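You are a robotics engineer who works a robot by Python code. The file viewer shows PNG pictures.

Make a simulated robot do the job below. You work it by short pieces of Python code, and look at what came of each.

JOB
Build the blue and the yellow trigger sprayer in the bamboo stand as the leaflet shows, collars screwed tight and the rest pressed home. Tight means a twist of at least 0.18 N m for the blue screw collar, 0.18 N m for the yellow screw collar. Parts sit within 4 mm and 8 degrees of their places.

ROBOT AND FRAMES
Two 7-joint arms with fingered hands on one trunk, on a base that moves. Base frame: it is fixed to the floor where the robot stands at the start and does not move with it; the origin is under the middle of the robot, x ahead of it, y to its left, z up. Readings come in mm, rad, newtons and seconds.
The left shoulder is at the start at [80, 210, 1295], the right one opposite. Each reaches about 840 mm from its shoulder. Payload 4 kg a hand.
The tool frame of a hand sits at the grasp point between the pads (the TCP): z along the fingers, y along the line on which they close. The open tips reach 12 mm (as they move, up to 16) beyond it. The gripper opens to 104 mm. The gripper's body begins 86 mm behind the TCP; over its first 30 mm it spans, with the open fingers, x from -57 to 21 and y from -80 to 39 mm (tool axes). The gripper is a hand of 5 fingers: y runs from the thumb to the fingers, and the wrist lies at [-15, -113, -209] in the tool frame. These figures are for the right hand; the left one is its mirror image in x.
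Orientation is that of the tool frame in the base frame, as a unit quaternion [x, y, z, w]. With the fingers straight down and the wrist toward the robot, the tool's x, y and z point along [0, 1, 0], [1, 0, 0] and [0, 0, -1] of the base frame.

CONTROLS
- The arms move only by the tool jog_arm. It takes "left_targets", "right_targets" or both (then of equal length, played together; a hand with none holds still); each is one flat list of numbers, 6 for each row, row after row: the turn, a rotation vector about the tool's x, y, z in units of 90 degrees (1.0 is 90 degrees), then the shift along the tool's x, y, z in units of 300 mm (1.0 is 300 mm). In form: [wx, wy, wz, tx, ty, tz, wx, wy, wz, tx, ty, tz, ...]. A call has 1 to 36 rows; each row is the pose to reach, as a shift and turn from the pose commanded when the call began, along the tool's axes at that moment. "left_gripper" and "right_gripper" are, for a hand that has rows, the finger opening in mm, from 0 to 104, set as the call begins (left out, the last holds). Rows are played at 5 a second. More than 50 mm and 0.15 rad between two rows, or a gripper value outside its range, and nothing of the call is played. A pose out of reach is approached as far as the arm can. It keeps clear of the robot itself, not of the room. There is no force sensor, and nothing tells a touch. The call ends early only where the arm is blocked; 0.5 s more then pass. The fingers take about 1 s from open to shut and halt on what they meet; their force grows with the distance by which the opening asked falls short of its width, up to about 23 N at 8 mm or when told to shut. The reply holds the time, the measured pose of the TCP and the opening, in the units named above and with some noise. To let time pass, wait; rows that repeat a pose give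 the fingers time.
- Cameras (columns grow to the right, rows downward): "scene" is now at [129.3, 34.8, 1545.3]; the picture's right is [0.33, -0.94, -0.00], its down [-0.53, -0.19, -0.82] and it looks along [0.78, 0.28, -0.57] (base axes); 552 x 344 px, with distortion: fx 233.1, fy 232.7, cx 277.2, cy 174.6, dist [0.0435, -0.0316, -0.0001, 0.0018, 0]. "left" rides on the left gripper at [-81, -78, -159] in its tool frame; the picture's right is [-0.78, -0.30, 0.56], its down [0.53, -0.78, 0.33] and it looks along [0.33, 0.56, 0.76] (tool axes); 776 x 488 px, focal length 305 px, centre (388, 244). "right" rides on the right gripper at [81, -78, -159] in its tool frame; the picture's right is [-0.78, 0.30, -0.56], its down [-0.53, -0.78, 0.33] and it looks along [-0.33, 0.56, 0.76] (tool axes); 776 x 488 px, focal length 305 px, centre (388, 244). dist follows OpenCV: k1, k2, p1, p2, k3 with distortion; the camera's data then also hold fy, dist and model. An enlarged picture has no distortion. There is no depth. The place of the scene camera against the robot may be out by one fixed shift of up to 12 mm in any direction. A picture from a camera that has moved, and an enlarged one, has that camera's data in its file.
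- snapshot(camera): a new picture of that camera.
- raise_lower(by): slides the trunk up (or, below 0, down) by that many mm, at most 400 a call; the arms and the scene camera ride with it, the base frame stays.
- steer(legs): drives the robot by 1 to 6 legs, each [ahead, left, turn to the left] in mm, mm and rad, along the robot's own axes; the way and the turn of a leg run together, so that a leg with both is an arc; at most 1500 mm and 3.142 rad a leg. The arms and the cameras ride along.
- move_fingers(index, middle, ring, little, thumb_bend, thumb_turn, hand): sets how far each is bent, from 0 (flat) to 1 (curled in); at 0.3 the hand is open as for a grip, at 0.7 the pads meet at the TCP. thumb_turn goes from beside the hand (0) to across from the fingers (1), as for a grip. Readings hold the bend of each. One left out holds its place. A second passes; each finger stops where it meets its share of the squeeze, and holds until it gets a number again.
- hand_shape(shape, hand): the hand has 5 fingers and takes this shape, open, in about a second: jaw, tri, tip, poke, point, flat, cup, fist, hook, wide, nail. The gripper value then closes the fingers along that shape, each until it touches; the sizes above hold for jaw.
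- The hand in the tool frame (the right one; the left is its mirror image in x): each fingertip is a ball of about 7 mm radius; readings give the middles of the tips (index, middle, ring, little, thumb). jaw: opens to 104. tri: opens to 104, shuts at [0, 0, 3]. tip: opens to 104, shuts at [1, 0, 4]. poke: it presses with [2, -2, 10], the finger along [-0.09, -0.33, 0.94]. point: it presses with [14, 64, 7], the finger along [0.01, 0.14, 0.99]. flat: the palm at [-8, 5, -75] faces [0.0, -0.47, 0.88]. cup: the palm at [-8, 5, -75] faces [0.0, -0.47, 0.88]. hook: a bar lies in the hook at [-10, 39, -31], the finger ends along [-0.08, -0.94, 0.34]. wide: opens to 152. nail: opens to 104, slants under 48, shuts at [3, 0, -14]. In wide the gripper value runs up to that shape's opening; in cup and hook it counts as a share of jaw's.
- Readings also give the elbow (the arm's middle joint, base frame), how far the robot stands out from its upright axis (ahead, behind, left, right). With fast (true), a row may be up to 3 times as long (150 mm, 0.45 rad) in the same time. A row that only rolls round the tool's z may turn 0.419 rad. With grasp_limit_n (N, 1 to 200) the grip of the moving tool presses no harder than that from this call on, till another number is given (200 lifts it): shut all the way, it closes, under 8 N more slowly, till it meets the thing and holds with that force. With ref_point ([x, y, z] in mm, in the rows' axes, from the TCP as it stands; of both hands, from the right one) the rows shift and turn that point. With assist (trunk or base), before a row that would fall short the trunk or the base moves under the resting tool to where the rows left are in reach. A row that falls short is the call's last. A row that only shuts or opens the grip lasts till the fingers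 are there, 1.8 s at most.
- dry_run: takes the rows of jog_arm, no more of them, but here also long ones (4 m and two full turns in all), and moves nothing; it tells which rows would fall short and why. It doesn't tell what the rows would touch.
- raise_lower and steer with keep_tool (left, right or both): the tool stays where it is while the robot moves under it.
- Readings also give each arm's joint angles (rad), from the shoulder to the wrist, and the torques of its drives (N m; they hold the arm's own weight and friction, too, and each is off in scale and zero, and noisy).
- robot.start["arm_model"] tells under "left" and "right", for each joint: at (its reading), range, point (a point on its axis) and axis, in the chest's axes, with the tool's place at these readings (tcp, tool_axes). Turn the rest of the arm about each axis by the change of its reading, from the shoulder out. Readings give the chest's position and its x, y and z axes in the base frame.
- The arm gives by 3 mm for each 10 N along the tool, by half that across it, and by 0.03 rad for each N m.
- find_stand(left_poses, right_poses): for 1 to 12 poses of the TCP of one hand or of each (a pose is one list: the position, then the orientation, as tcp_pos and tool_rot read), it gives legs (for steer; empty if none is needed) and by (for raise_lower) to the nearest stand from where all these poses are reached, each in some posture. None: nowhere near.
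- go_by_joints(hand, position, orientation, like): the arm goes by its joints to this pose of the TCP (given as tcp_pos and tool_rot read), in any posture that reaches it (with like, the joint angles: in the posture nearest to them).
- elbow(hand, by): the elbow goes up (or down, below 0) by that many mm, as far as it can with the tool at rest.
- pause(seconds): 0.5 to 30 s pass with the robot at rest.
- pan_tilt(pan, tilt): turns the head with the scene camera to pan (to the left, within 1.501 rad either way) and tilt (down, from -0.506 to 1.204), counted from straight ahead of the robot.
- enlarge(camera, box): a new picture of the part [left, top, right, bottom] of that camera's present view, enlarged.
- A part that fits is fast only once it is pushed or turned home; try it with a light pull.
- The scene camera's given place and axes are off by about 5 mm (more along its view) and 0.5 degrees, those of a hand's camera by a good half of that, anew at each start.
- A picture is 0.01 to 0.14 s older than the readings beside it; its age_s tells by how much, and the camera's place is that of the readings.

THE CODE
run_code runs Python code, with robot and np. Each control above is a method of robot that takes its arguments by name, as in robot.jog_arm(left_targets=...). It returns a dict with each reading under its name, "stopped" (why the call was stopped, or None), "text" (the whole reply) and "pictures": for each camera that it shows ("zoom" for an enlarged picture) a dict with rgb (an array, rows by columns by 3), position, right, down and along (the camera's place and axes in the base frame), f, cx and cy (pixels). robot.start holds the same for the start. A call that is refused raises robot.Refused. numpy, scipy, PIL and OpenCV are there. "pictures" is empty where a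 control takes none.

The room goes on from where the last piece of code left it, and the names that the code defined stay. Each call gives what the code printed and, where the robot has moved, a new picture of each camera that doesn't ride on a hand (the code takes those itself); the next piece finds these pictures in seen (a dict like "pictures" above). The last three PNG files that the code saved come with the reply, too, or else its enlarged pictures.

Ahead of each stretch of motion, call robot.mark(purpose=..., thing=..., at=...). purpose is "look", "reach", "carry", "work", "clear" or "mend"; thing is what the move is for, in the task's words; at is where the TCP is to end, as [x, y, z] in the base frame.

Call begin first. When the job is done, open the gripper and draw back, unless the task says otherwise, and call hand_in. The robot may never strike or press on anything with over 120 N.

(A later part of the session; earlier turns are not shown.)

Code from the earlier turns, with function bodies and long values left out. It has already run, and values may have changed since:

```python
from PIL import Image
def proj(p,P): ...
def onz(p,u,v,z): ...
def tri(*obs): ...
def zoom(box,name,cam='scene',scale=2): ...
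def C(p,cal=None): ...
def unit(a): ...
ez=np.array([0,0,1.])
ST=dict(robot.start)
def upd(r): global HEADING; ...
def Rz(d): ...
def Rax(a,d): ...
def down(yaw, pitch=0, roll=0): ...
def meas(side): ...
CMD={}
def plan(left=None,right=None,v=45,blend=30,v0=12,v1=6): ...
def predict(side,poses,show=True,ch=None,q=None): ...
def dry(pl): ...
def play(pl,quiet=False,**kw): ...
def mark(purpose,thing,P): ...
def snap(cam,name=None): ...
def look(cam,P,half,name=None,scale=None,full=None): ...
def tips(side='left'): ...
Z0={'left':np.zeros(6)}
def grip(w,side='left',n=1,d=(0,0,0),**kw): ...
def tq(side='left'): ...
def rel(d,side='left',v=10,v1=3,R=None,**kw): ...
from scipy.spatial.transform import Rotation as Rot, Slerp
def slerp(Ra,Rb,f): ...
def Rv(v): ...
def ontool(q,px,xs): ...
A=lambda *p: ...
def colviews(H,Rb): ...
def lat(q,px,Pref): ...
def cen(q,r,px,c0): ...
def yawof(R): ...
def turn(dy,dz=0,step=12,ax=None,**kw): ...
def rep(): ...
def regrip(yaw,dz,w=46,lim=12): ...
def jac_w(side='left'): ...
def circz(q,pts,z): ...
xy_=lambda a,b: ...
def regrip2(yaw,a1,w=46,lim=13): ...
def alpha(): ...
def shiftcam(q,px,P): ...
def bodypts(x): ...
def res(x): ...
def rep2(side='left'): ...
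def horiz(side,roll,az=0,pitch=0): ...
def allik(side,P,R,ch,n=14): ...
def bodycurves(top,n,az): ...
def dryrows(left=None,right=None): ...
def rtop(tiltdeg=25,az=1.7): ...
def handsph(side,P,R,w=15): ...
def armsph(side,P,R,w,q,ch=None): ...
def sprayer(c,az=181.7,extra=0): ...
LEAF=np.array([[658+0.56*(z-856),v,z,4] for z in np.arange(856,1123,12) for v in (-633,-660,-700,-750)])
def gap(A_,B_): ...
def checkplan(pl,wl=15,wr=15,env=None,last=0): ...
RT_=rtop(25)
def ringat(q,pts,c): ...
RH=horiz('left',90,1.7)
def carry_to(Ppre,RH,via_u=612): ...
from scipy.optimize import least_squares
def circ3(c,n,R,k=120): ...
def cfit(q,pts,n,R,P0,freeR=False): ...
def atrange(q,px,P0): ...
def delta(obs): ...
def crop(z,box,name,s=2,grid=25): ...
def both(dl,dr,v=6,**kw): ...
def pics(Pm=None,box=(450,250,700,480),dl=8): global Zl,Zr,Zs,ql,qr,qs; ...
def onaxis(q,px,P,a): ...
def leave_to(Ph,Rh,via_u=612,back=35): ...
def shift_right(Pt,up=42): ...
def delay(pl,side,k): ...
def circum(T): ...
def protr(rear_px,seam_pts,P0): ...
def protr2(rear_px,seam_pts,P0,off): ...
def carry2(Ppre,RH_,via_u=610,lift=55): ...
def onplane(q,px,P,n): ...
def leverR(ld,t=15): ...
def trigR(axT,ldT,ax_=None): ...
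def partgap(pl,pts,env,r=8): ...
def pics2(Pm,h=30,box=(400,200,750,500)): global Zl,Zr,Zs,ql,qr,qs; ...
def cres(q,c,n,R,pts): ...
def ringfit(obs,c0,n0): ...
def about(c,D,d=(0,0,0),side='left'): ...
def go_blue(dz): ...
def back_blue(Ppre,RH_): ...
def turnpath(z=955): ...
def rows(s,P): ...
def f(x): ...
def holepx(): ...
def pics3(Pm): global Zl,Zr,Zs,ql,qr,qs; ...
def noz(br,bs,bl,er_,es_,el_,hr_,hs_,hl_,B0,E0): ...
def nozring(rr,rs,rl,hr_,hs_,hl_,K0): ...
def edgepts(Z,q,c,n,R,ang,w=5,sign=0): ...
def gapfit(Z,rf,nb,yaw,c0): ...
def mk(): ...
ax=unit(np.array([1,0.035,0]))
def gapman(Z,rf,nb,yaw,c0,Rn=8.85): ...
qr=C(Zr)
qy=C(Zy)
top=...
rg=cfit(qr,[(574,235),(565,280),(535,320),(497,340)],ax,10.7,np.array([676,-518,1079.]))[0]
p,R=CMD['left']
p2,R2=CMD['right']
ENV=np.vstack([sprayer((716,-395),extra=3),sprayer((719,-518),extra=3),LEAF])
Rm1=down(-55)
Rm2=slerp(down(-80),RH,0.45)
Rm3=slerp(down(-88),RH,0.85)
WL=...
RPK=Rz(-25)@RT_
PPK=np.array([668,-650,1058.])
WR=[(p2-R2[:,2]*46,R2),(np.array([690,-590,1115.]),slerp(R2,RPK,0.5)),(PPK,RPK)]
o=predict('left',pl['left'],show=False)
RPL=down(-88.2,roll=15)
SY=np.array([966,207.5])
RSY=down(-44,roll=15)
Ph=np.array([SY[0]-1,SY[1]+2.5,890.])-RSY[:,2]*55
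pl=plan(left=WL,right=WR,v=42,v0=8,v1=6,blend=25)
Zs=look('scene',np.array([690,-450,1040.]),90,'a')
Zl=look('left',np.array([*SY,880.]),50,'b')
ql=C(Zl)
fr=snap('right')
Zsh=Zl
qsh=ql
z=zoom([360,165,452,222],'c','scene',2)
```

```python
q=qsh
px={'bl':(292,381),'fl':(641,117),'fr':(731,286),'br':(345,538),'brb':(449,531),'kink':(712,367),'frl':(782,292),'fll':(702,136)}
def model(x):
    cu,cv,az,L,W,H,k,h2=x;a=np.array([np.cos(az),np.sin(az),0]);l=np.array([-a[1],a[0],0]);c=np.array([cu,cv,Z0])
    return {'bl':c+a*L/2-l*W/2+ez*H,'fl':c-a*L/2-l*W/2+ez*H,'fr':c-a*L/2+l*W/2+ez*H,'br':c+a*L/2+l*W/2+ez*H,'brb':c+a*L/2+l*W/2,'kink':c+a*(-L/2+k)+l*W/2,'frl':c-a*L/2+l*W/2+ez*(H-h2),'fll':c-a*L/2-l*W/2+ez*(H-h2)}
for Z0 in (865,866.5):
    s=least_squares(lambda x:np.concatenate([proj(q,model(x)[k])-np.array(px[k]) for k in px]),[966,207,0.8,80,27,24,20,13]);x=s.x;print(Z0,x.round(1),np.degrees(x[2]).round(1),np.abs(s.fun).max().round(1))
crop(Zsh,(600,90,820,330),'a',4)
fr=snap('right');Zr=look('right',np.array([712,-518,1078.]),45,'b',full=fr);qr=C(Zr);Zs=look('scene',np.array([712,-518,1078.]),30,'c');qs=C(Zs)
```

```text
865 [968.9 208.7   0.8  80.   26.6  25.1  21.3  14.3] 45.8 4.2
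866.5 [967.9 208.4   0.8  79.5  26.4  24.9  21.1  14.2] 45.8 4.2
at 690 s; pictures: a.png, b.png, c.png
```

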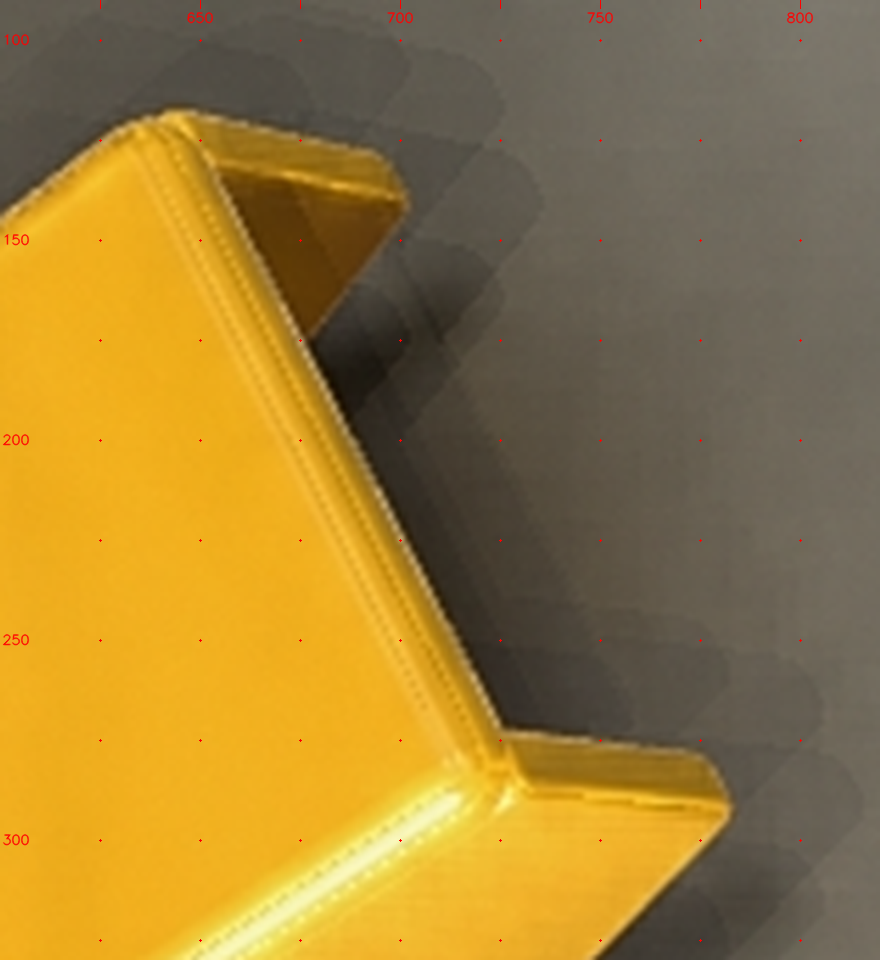

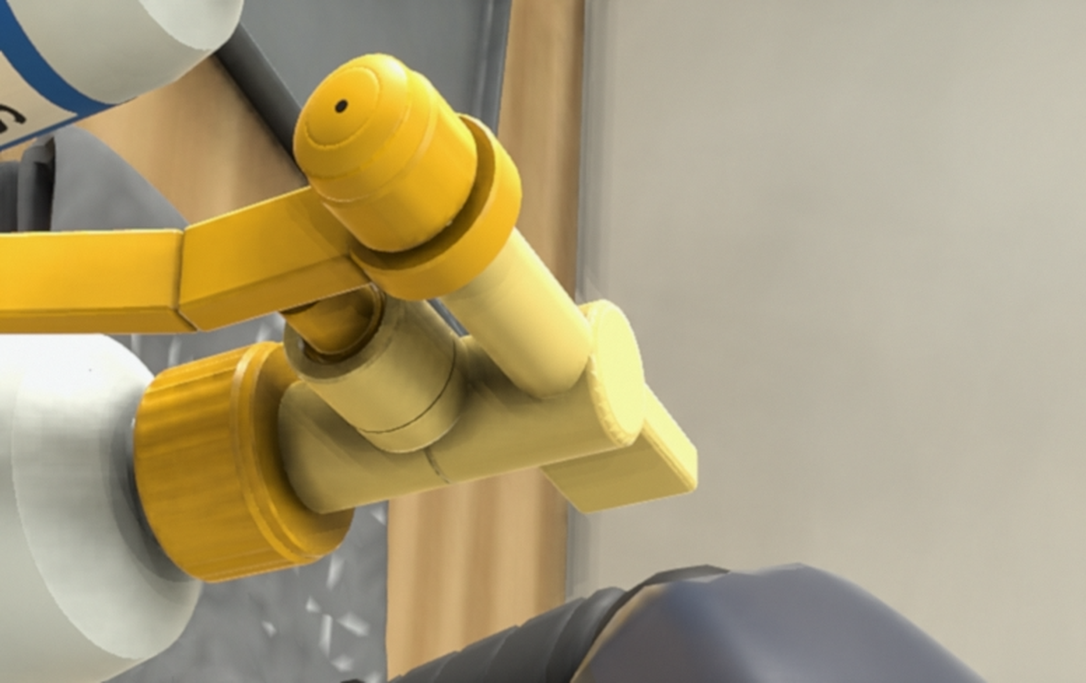

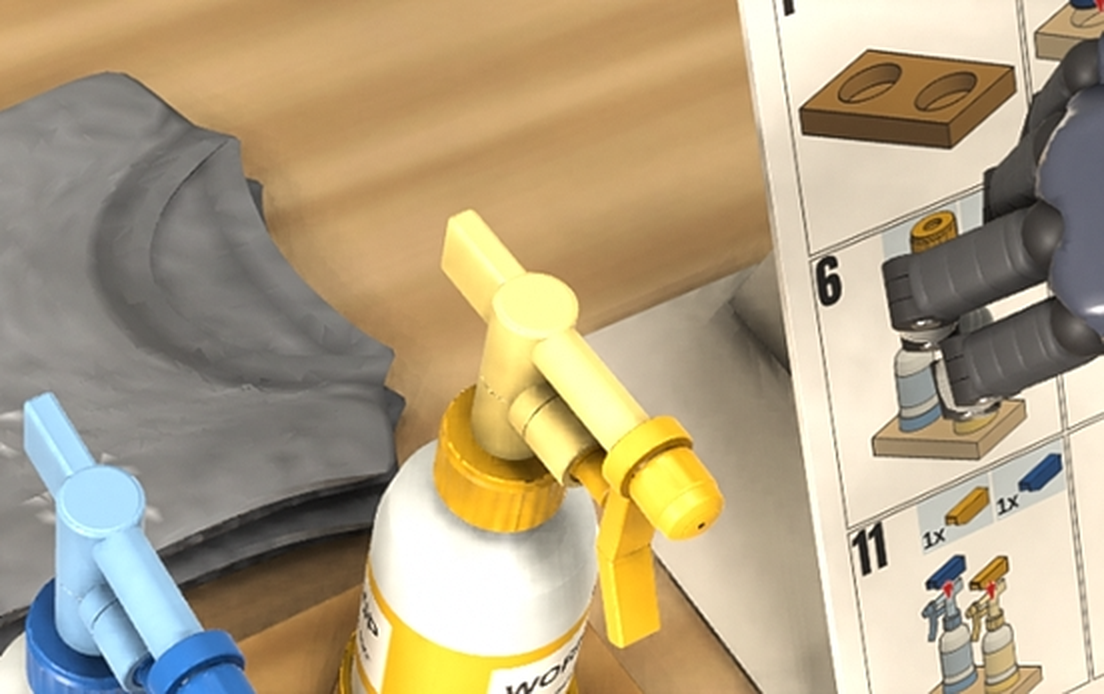

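```python
F1,e1=tri((qr,698,489),(qs,472,207));F2,e2=tri((qr,697,446),(qs,446,218));Tp,e3=tri((qr,617,373),(qs,536,303));Hh,e4=tri((qr,341,106),(qs,702,525))
print(F1.round(1),F2.round(1),Tp.round(1),Hh.round(1),e1,e2,e3,e4)
Fm=(F1+F2)/2;a_=unit((Fm-Hh)*[1,1,0]);print('yaw',np.degrees(np.arctan2(a_[1],a_[0])),'fin',(Fm-Tp)@a_,'hole',(Hh-Tp)@a_)
rb=cfit(qr,[(521,185),(515,228),(490,263),(455,290),(415,300)],a_,10.7,Hh+a_*24.6)[0];rs=cfit(qs,[(605,452),(625,432),(650,418),(672,417)],a_,10.7,Hh+a_*24.6)[0]
print(delta([(qr,atrange(qr,(617,373),Tp),rb,1),(qs,atrange(qs,(536,303),Tp),rs,1)]))
TopY=Tp.copy();aY=a_.copy()
print(ST['left_fingertips'],ST['left_opening'])
```

```text
[ 755.4 -520.9 1085.3] [ 755.5 -513.2 1085. ] [ 722.2 -518.7 1084.6] [ 653.1 -521.  1078. ] [0.2, 0.2] [0.2, 0.2] [0.2, 0.2] [0.5, 0.5]
yaw 2.2104334381576067 fin 33.238236913950345 hole -69.15865476903903
(array([-43.92,  -1.19,  -6.19]), array([[-0.09,  0.06, -0.08],
       [ 0.09, -0.06,  0.08]]))
[[-8.3, 56.1, 3.5], [9.2, 53.0, 4.3], [25.1, -7.5, -55.3], [36.7, -8.2, -61.4], [-0.4, -57.0, 2.6]] 94.6
at 690 s; pictures: none, as the robot has not moved
```

```python
RSY=down(-44.2,roll=15);Pg=np.array([968.3,216.3,887.0]);T0=tq('left')
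mark('reach','yellow shroud',[970.3,212.8,887.5])
r=play(plan(left=[(Pg-RSY[:,2]*28,RSY),(Pg,RSY)],v=14,v0=5,v1=4,blend=10),left_gripper=46)
rep2('left');print(tips('left').round(1)[[0,1,4]])
Zl=look('left',np.array([968,208,882.]),45,'a');ql=C(Zl)
```

```text
t 692.2 left tcp [970.5 212.4 887.9] meas-cmd [ 2.2 -3.9  0.9] rot [0.31 0.   0.09] open 46.0 q [1.449, 0.822, 0.192, 0.407, 0.595, -1.058, -1.927] elb [ 651.   64. 1178.] chest z 1397.8
tcp [970.5 212.4 887.9] m-c [ 2.2 -3.9  0.9] F [-0.9 -0.6  0.8] open 46.0
[[987.2 187.1 881.5]
 [998.5 198.  886.7]
 [948.5 234.4 885.8]]
at 692 s; pictures: scene, a.png
```

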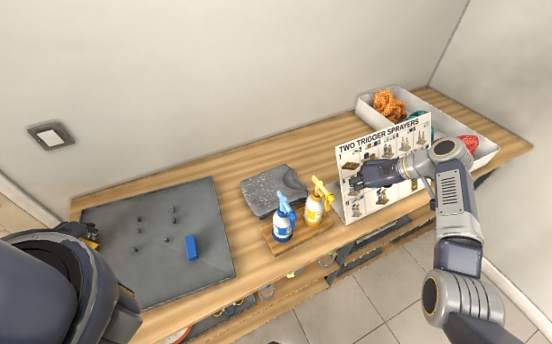

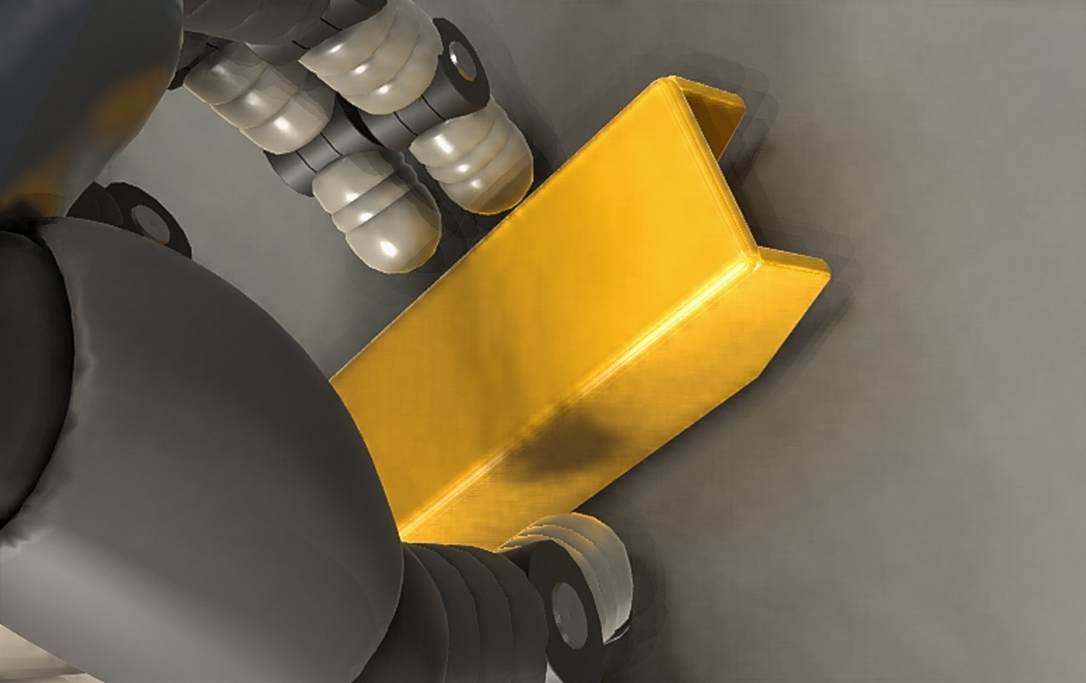

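```python
def shm(x,L=80.,W=26.6,H=25.,k=21.2,h2=14.2):
    """x: centre of the top face, rotation vector; axes: a to the closed end, l to its left"""
    Rm=Rot.from_rotvec(x[3:6]).as_matrix();c=np.array(x[:3]);f=lambda a,l,z:c+Rm@np.array([a,l,z])
    return {'bl':f(L/2,-W/2,0),'fl':f(-L/2,-W/2,0),'fr':f(-L/2,W/2,0),'br':f(L/2,W/2,0),'brb':f(L/2,W/2,-H),'blb':f(L/2,-W/2,-H),'kink':f(-L/2+k,W/2,-H),'kinkl':f(-L/2+k,-W/2,-H),'frl':f(-L/2,W/2,-h2),'fll':f(-L/2,-W/2,-h2)}
def shres(x,q,pts,lines=()):
    M=shm(x);s=q['f']/((np.array(x[:3])-q['position'])@q['along']);r=[(proj(q,M[k])-np.array(v))/s for k,v in pts.items()]
    for (k1,k2),p in lines:
        A_,B_=proj(q,M[k1]),proj(q,M[k2]);t=unit(B_-A_);e=np.array(p)-A_;r.append([(e[0]*t[1]-e[1]*t[0])/s])
    return np.concatenate(r)
def shfit(obs,x0):
    s=least_squares(lambda x:np.concatenate([shres(x,*o) for o in obs]),x0);x=s.x
    print('top centre',x[:3].round(1),'yaw,pitch,roll',Rot.from_rotvec(x[3:6]).as_euler('ZYX',degrees=True).round(1),'res',np.abs(s.fun).max().round(2));return x
x0=shfit([(ql,{'fl':(667,75),'fr':(759,262),'frl':(832,273),'kink':(760,378)},[(('fl','bl'),(331,380)),(('kink','brb'),(575,511)),(('fr','br'),(403,537))])],[968,208.4,891.4,0,0,0.8])
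r=rel([0,0,-2],v=4,quiet=True)
r=grip(0,'left',grasp_limit_n=20);print(tips('left').round(1)[[0,1,4]])
Zl=look('left',np.array([968,208,882.]),45,'a');ql=C(Zl)
```

```text
top centre [965.7 209.1 892.9] yaw,pitch,roll [46.4 -0.7 -0.1] res 0.34
t 694.0 left tcp [968.9 211.6 885.4] meas-cmd [ 0.6 -4.7  0.4] rot [ 0.2  -0.02  0.03] open 22.9 q [1.45, 0.822, 0.192, 0.4, 0.597, -1.052, -1.934] elb [ 647.   65. 1180.] chest z 1397.8
[[976.5 192.8 880. ]
 [989.1 204.9 883.8]
 [955.6 225.2 883.3]]
at 694 s; pictures: scene, a.png
```

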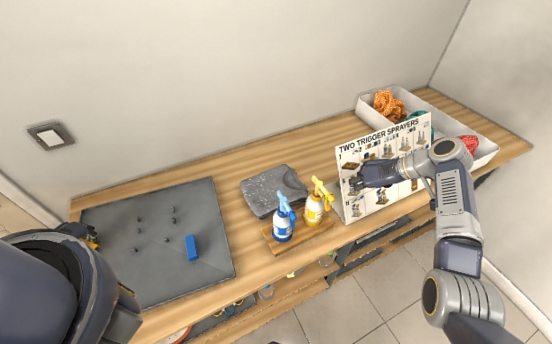

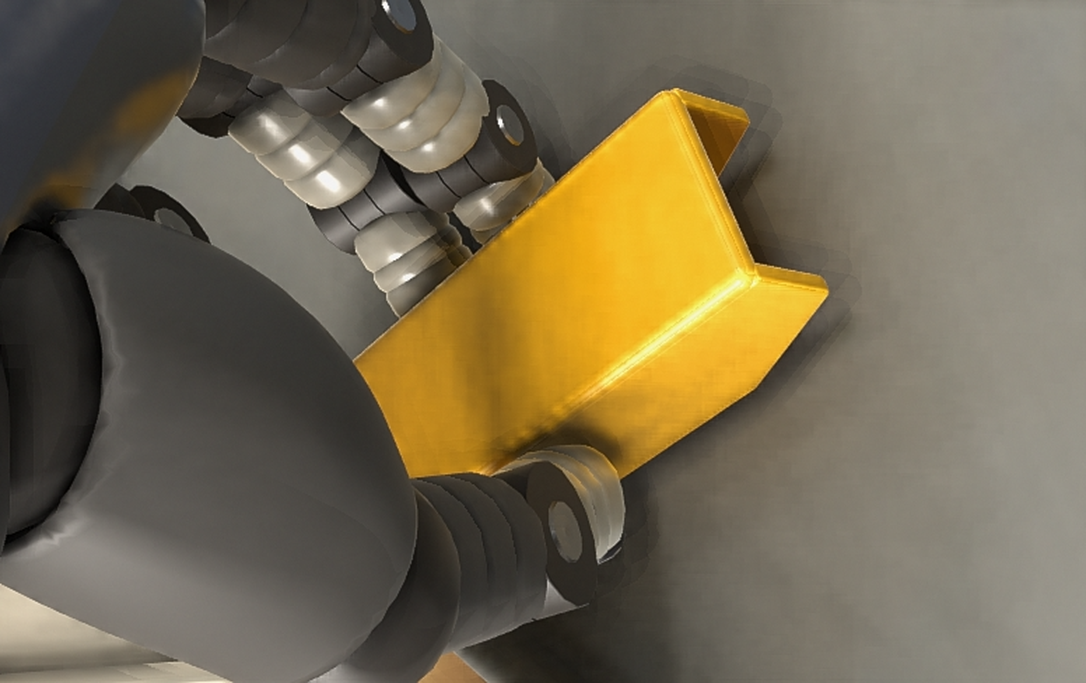

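```python
x1=shfit([(ql,{'fl':(670,87),'fr':(757,279),'frl':(830,290),'kink':(754,391)},[(('fl','bl'),(354,359)),(('kink','brb'),(622,479)),(('fr','br'),(600,391))])],x0)
P,R=meas('left');cT=R.T@(x1[:3]-P);RTs=R.T@Rot.from_rotvec(x1[3:6]).as_matrix();print(cT.round(1),Rot.from_matrix(RTs.T@(RSY.T@Rz(45.8))).as_rotvec(degrees=True).round(1))
RPL=down(-88,roll=15)
ctop=TopY+aY*(-1)+ez*(3.5+25+13);Pt=ctop-RPL@cT;print(Pt.round(1));Phov=Pt-np.array([1,-2.5,-1.5])
p,R=CMD['left']
WL=[(p+ez*60+[-10,-10,0],R),(np.array([860,20,1060.]),down(-55,roll=15)),(np.array([765,-220,1165.]),down(-75,roll=15)),(np.array([725,-400,1175.]),RPL),(Phov+ez*35,RPL),(Phov,RPL)]
pl=plan(left=WL,v=42,v0=8,v1=5,blend=30)
checkplan(pl,27,38,ENV); dry(pl)
```

```text
top centre [965.7 210.2 892.9] yaw,pitch,roll [45.2 -1.7 -0. ] res 0.33
[-1.2 -1.3 -8.1] [0.1 1.5 0.6]
[ 724.6 -519.9 1118.6]
arm-arm (57, 7, 19) row 24 of 25
left-env (25, 0, 61) row 24 of 25
right-env (999,) row 0 of 25
{'left': array([ 0.1 ,  0.69, -0.54,  1.53,  0.31, -1.43, -0.31]), 'right': array([ 0.04,  0.91, -0.09,  0.78,  0.82, -1.55, -2.03])}
25 rows; every row is in reach
left fingertips at the last pose, as now bent (base frame): [[788.0, -430.0, 1112.0], [806.0, -428.0, 1117.0], [800.0, -402.0, 1180.0], [809.0, -400.0, 1189.0], [790.0, -392.0, 1116.0]]
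at 694 s; pictures: scene
```

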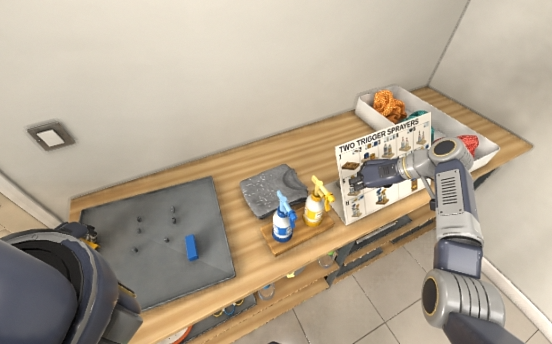

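```python
pts=[cT+RTs@np.array([a,l,-25.]) for a in (-40,-20,0,20,40) for l in (-13,13)];g=partgap(pl,pts,ENV,0);print(g)
assert g.min()>8
mark('carry','yellow shroud',Pt)
r=play(pl)
def picsS(Pm,h=45):
    global Zs,Zl,Zr,qs,ql,qr
    Zs=look('scene',Pm,30,None);Zl=look('left',Pm,h,'b');Zr=look('right',Pm,h,'c');crop(Zs,(330,130,800,560),'a',2)
    qs,ql,qr=C(Zs),C(Zl),C(Zr)
PmS=TopY+[-8,0,8];picsS(PmS)
```

```text
[584. 580. 573. 550. 513. 477. 442. 408. 375. 342. 309. 276. 241. 208. 178. 148. 116.  90.  72.  69.  68.  63.  47.  31.  18.]
t 700.1 left tcp [ 724.9 -519.9 1117.1] meas-cmd [ 1.3 -2.4 -3. ] rot [0.11 0.1  0.37] open 21.3 q [0.091, 0.686, -0.531, 1.536, 0.304, -1.429, -0.312] elb [ 627. -162. 1157.] chest z 1397.7
at 700 s; pictures: scene, b.png, c.png, a.png
```

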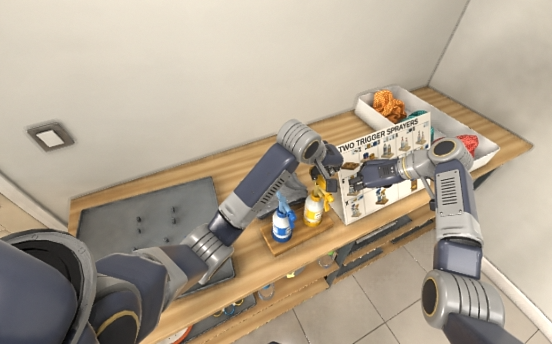

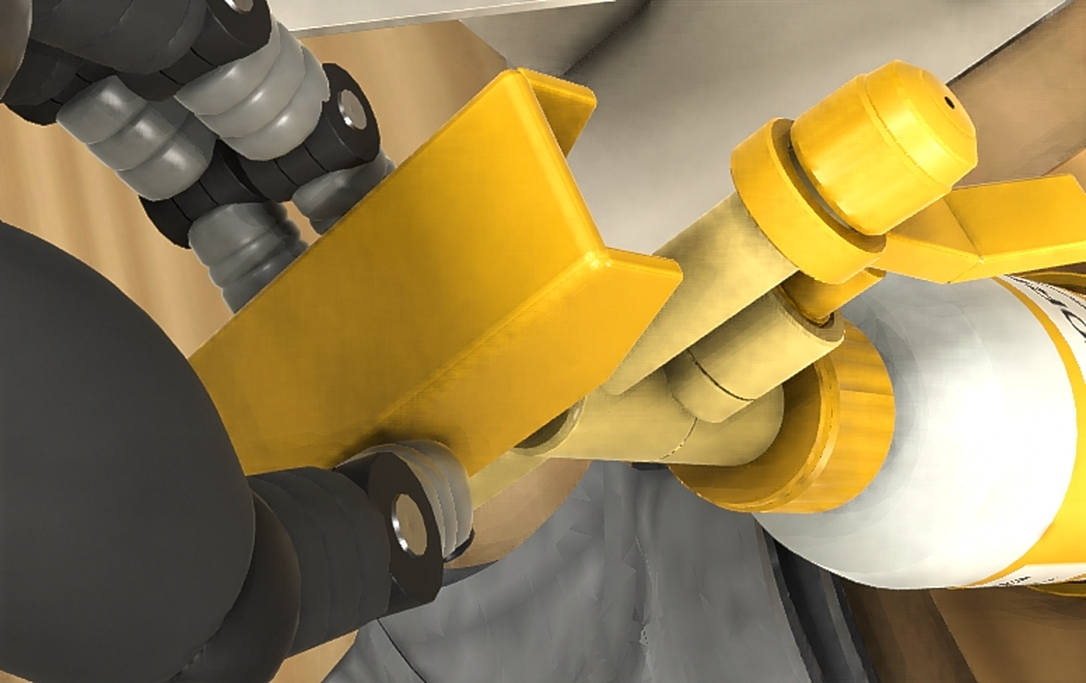

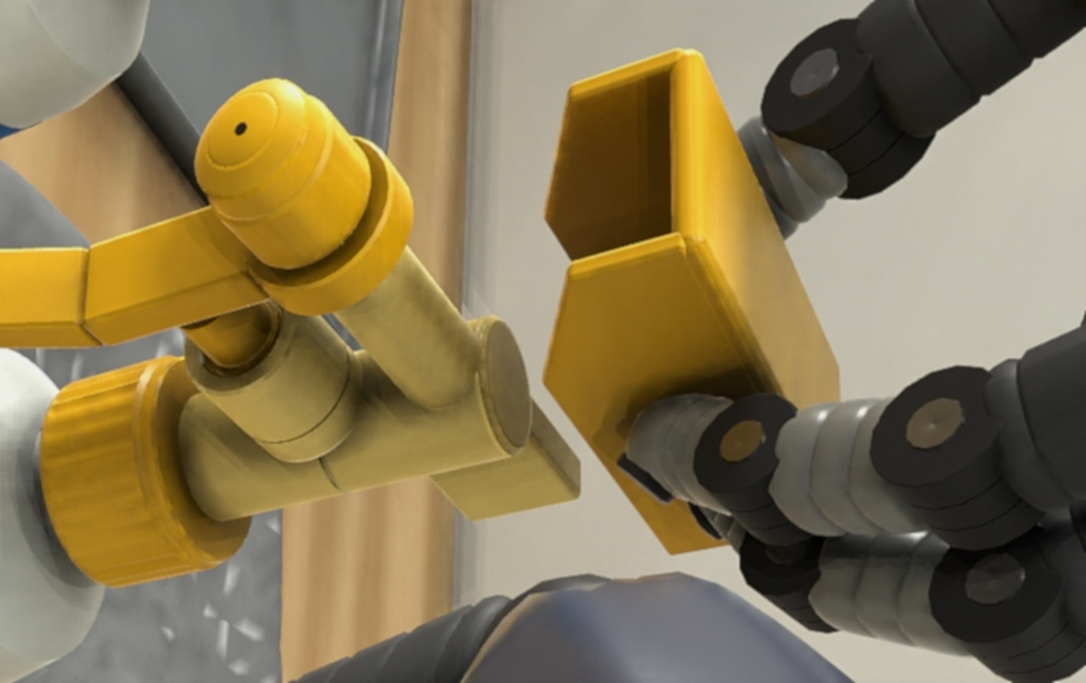

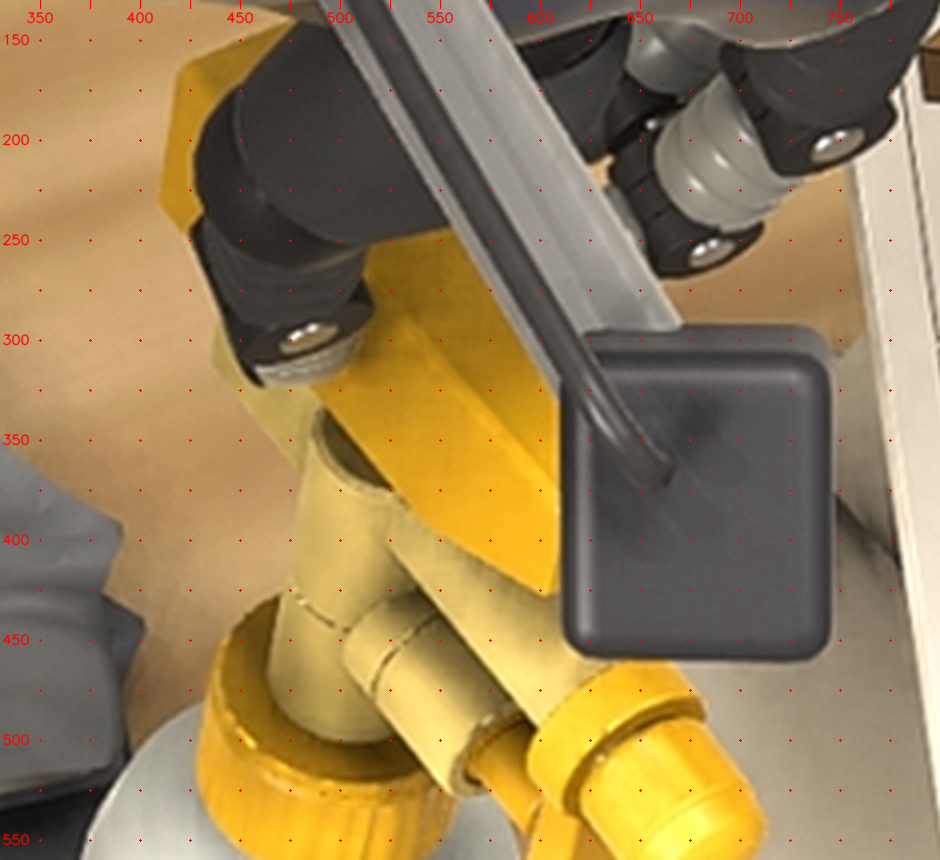

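```python
def headm(h):
    Rm=Rot.from_euler('ZYX',[h[3],h[4],h[5]],degrees=True).as_matrix();T=np.array(h[:3]);f=lambda a,l,z:T+Rm@np.array([a,l,z])
    return {'top':T,'hole':f(-69.1,0,-6.5),'finR':f(33.3,-3.9,0.4),'finL':f(33.3,3.9,0.4),'ring':f(-43.9,0,-6.3),'a':Rm[:,0],'z':Rm[:,2]}
def hres(h,q,pts,ring=None):
    M=headm(h);s=q['f']/((M['top']-q['position'])@q['along']);r=[(proj(q,M[k])-np.array(v))/s for k,v in pts.items()]
    if ring: r.append(cres(q,M['ring'],M['a'],10.7,ring)*0.6)
    return np.concatenate(r)
def joint(views,h0,x0):
    """views: (q, head points, ring points, shroud points, shroud lines); the first camera is the reference, the others may shift"""
    n=len(views)
    def f(y):
        h,x=y[:6],y[6:12];r=[y[4:6]*0.5]
        for i,(q,hp,rg,sp,sl) in enumerate(views):
            q=dict(q)
            if i: q['position']=q['position']+y[9+3*i:12+3*i];r.append(y[9+3*i:12+3*i]*0.12)
            if hp or rg: r.append(hres(h,q,hp,rg))
            if sp or sl: r.append(shres(x,q,sp,sl))
        return np.concatenate(r)
    s=least_squares(f,np.r_[h0,x0,np.zeros(3*n-3)]);y=s.x;h,x=y[:6],y[6:12]
    Rh=Rot.from_euler('ZYX',h[3:6],degrees=True).as_matrix();Rs=Rot.from_rotvec(x[3:6]).as_matrix()
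    print('head',h.round(1),'| shroud',x[:3].round(1),Rot.from_matrix(Rs).as_euler('ZYX',degrees=True).round(1),'| cam shifts',y[12:].round(1),'res',np.abs(s.fun).max().round(2))
    print('shroud top centre in head axes',(Rh.T@(x[:3]-h[:3])).round(2),'turn',Rot.from_matrix(Rh.T@Rs).as_euler('ZYX',degrees=True).round(1));return h,x
V=[(qr,{'hole':(241,128),'top':(508,385),'finR':(580,497),'finL':(580,457)},[(412,205),(405,245),(380,280),(345,306),(305,313)],{'fr':(694,47),'frl':(569,85),'fl':(694,245),'fll':(567,273),'kinkl':(542,381),'blb':(670,554),'br':(840,366)},[]),
   (ql,{'hole':(949,102)},[(733,160),(745,205),(775,250),(810,276),(840,283)],{'fl':(515,67),'fr':(606,259),'frl':(683,270),'kink':(602,386)},[(('fl','bl'),(188,358)),(('kink','brb'),(470,476)),(('fr','br'),(420,392))]),
   (qs,{},[(595,506),(612,483),(640,465),(664,463)],{'br':(419,163),'brb':(410,230),'kink':(543,394),'frl':(606,427)},[])]
hY,xY=joint(V,[*TopY,2.2,0,0],[721,-519,1125,0,0,0.035])
hY2,xY2=joint(V[:2],[*TopY,2.2,0,0],[721,-519,1125,0,0,0.035])
```

```text
head [ 722.3 -518.7 1083.7    2.2    0.    -0. ] | shroud [ 719.5 -520.3 1122.8] [ 2.  -0.3  1.3] | cam shifts [-2.6 -0.4 -1.4  1.4 -1.4 -1.8] res 0.88
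shroud top centre in head axes [-2.87 -1.47 39.05] turn [-0.2 -0.3  1.3]
head [ 722.5 -518.6 1083.6    2.2    0.1   -0. ] | shroud [ 719.5 -520.3 1122.7] [ 1.8 -0.3  1.3] | cam shifts [-2.4 -0.4 -1.6] res 0.88
shroud top centre in head axes [-3.1  -1.65 39.11] turn [-0.4 -0.4  1.3]
at 700 s; pictures: none, as the robot has not moved
```

```python
T0=tq('left');lY=np.cross(ez,aY)
D=Rax(aY,-1.3)@Rz(0.3)@Rax(lY,0.3)
P1,R1=about(xY[:3],D,aY*1.5+lY*1.5)
mark('carry','yellow shroud',meas('left')[0]+aY*1.5+lY*1.5-ez*35)
r=play(plan(left=[(P1-ez*7,R1),(P1-ez*23,R1)],v=5,v0=4,v1=3,blend=3),quiet=True)
rep2('left');picsS(PmS)
```

```text
tcp [ 728.1 -518.5 1095.4] m-c [ 3.1 -2.5 -1.7] F [ 0.3 -0.8 -0.8] open 21.3
at 702 s; pictures: scene, b.png, c.png, a.png
```

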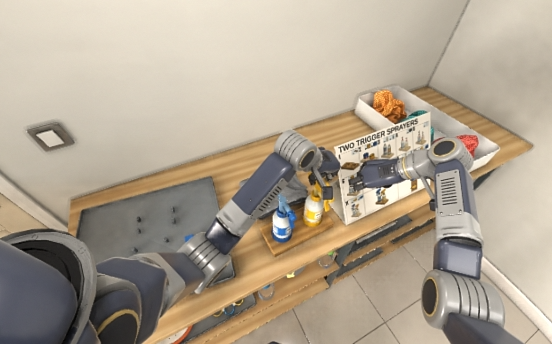

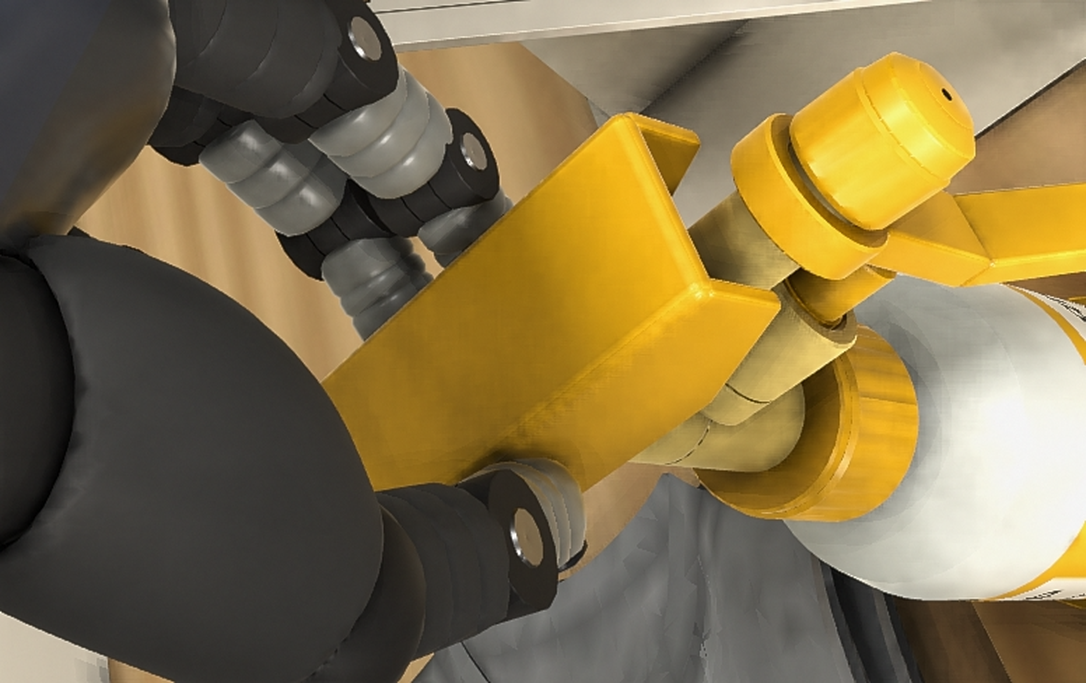

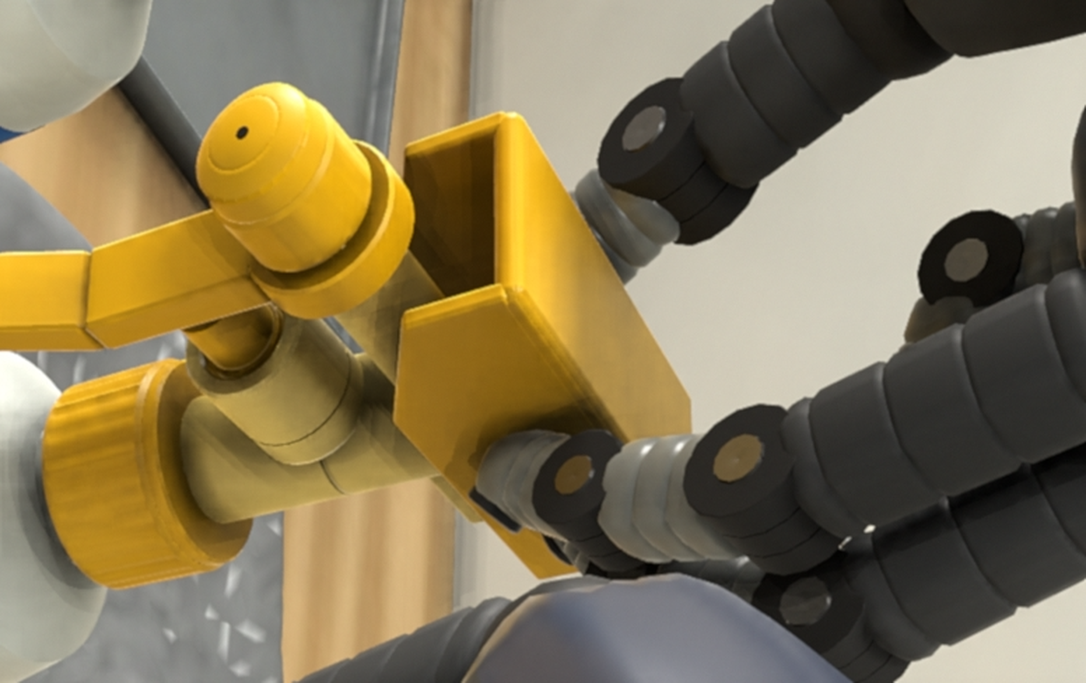

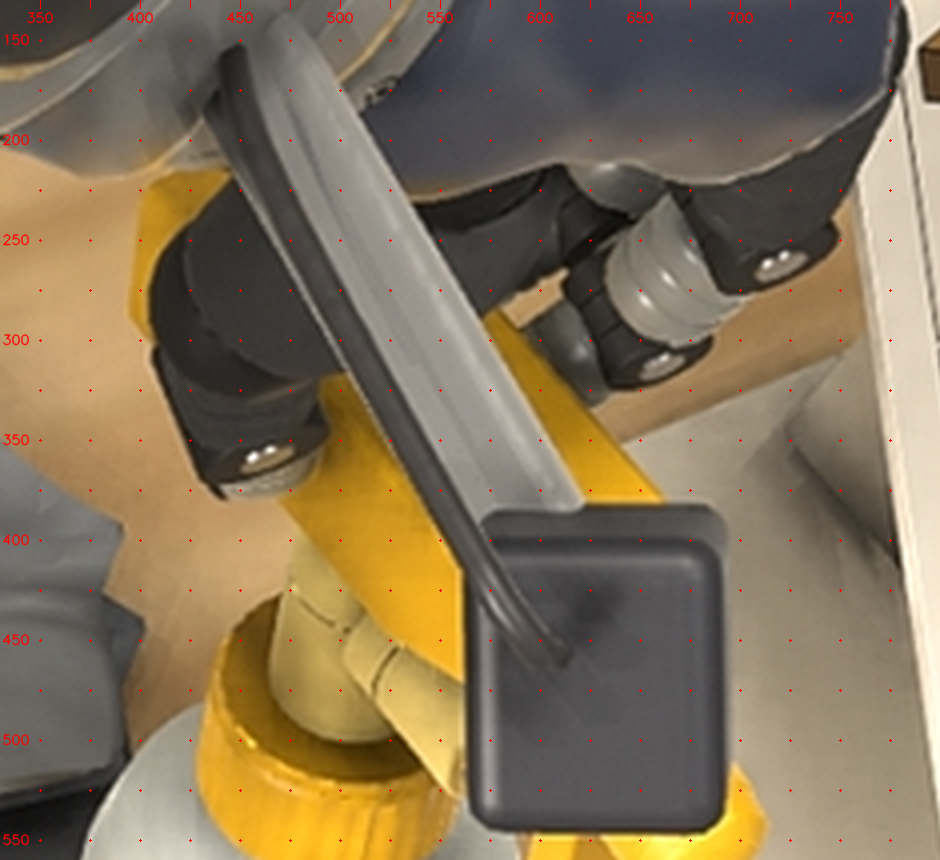

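```python
def joint2(views,h0,x0,wy=1.0):
    n=len(views)
    def f(y):
        h,x=y[:6],y[6:12];r=[y[4:6]*0.5,[(y[3]-h0[3])*wy]]
        for i,(q,hp,rg,sp,sl) in enumerate(views):
            q=dict(q)
            if i: q['position']=q['position']+y[9+3*i:12+3*i];r.append((y[9+3*i:12+3*i]-SH0[i-1])*0.3)
            if hp or rg: r.append(hres(h,q,hp,rg))
            if sp or sl: r.append(shres(x,q,sp,sl))
        return np.concatenate(r)
    s=least_squares(f,np.r_[h0,x0,np.zeros(3*n-3)]);y=s.x;h,x=y[:6],y[6:12]
    Rh=Rot.from_euler('ZYX',h[3:6],degrees=True).as_matrix();Rs=Rot.from_rotvec(x[3:6]).as_matrix()
    print('head',h.round(1),'| shroud',x[:3].round(1),Rot.from_matrix(Rs).as_euler('ZYX',degrees=True).round(1),'| cam shifts',y[12:].round(1),'res',np.abs(s.fun).max().round(2))
    print('shroud top centre in head axes',(Rh.T@(x[:3]-h[:3])).round(2),'turn',Rot.from_matrix(Rh.T@Rs).as_euler('ZYX',degrees=True).round(1));return h,x
SH0=[np.array([-2.5,-0.4,-1.5]),np.array([1.4,-1.4,-1.8])]
V=[(qr,{'hole':(242,132)},[(414,209),(407,249),(382,284),(347,310),(307,317)],{'fr':(519,111),'frl':(406,143),'fl':(521,295),'fll':(401,322),'kinkl':(393,421),'blb':(539,579),'br':(692,399)},[]),
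   (ql,{'hole':(947,94)},[(732,160),(745,205),(775,248),(808,273),(838,279)],{'fl':(624,112),'fr':(709,290),'frl':(781,301),'kink':(708,408)},[(('fl','bl'),(321,382)),(('kink','brb'),(582,492)),(('fr','br'),(540,411))])]
hY,xY=joint2(V,hY,xY-[0,0,22,0,0,0])
```

```text
head [ 721.8 -519.4 1084.1    2.2   -0.1    0. ] | shroud [ 720.4 -519.5 1100.7] [1.9 0.1 0.2] | cam shifts [-2.6 -1.  -0.6] res 1.19
shroud top centre in head axes [-1.39 -0.01 16.6 ] turn [-0.3  0.1  0.2]
at 702 s; pictures: none, as the robot has not moved
```

```python
p,R=CMD['left'];mark('work','yellow shroud',meas('left')[0]-aY*1.2-ez*13)
r=play(plan(left=[(p-aY*1.2-ez*3,R),(p-aY*1.2-ez*15,R)],v=3.5,v0=3,v1=2,blend=2),quiet=True)
rep2('left');picsS(PmS)
```

```text
tcp [ 725.7 -519.7 1082.4] m-c [ 1.9 -3.7  0.3] F [ 0.4 -0.7 -4. ] open 21.3
at 703 s; pictures: scene, b.png, c.png, a.png
```

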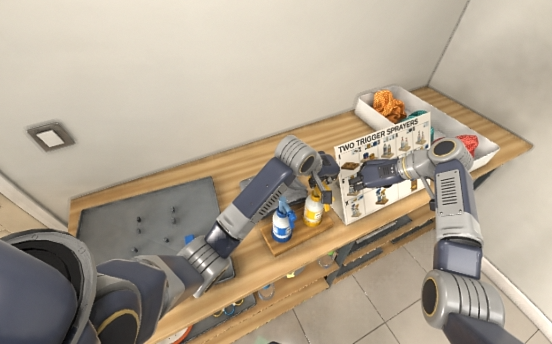

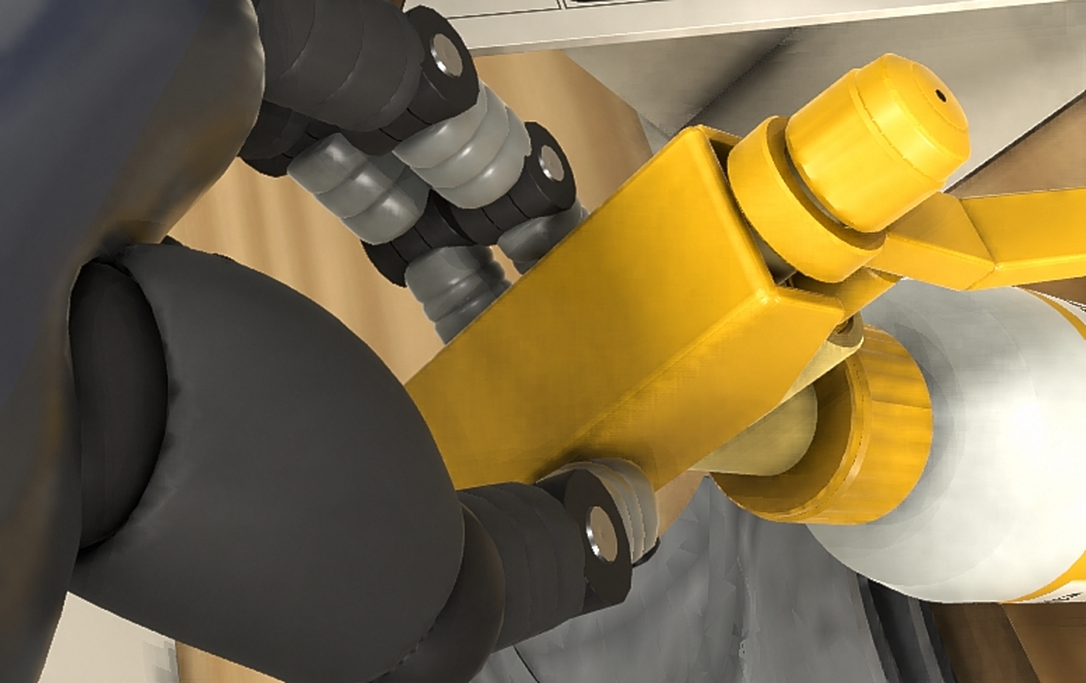

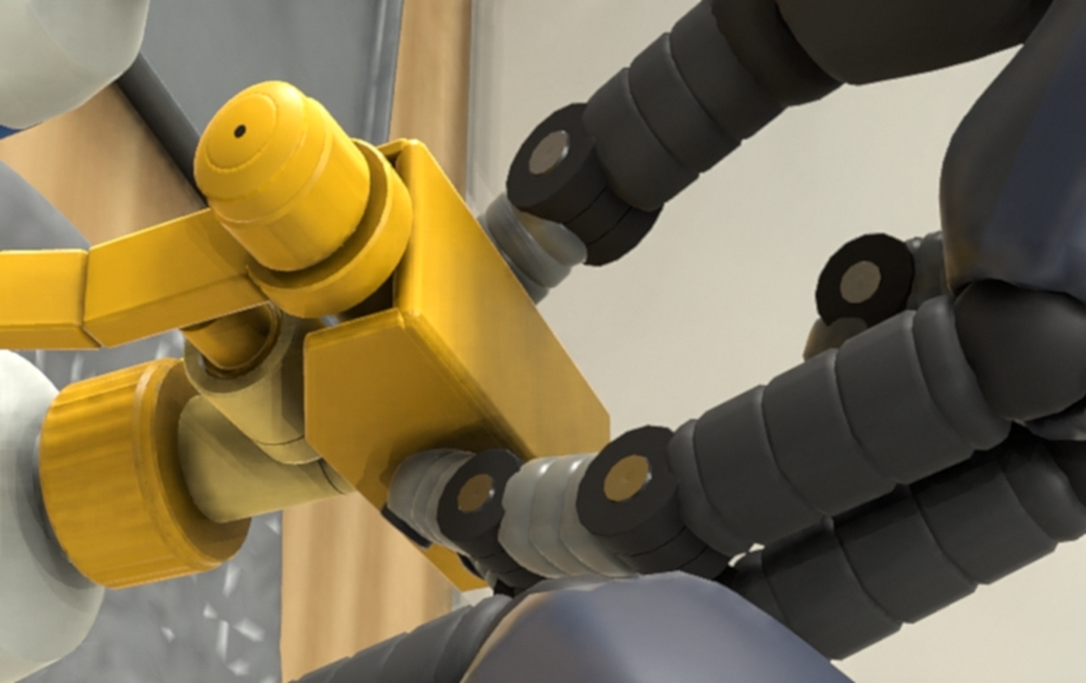

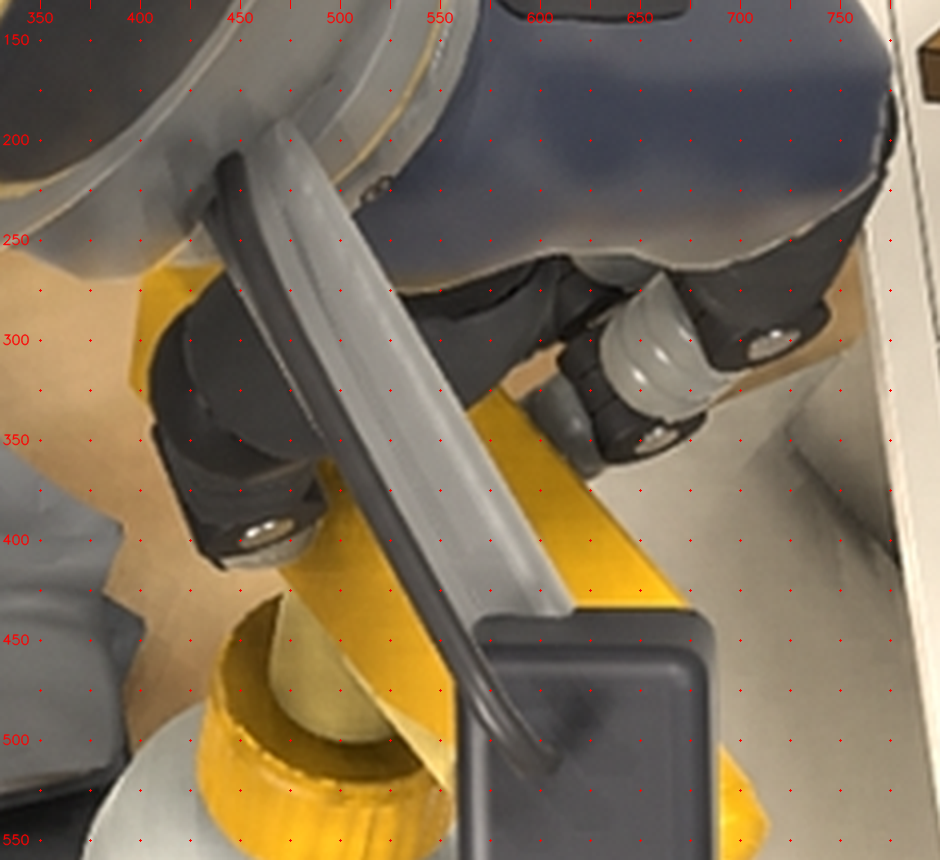

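```python
V=[(qr,{'hole':(240,131)},[(412,208),(405,248),(380,283),(345,309),(305,316)],{'fr':(419,138),'fl':(419,320),'fll':(304,347),'kinkl':(304,442),'blb':(461,591),'br':(610,413)},[]),
   (ql,{'hole':(941,96)},[(728,162),(741,207),(771,250),(804,275),(834,282)],{'fl':(694,125),'fr':(775,298),'frl':(843,309),'kink':(776,408)},[(('fl','bl'),(404,384)),(('kink','brb'),(657,490)),(('fr','br'),(620,408))])]
hY,xY=joint2(V,hY,xY-[0,0,13,0,0,0])
crop(Zl,(660,90,900,340),'a',4);crop(Zr,(280,110,520,370),'b',4)
```

```text
head [ 722.2 -519.2 1083.9    2.1   -0.1    0. ] | shroud [ 719.5 -519.8 1087.8] [1.9 0.2 0.2] | cam shifts [-2.5 -1.1 -0.3] res 1.21
shroud top centre in head axes [-2.69 -0.55  3.88] turn [-0.2  0.3  0.2]
at 703 s; pictures: a.png, b.png
```

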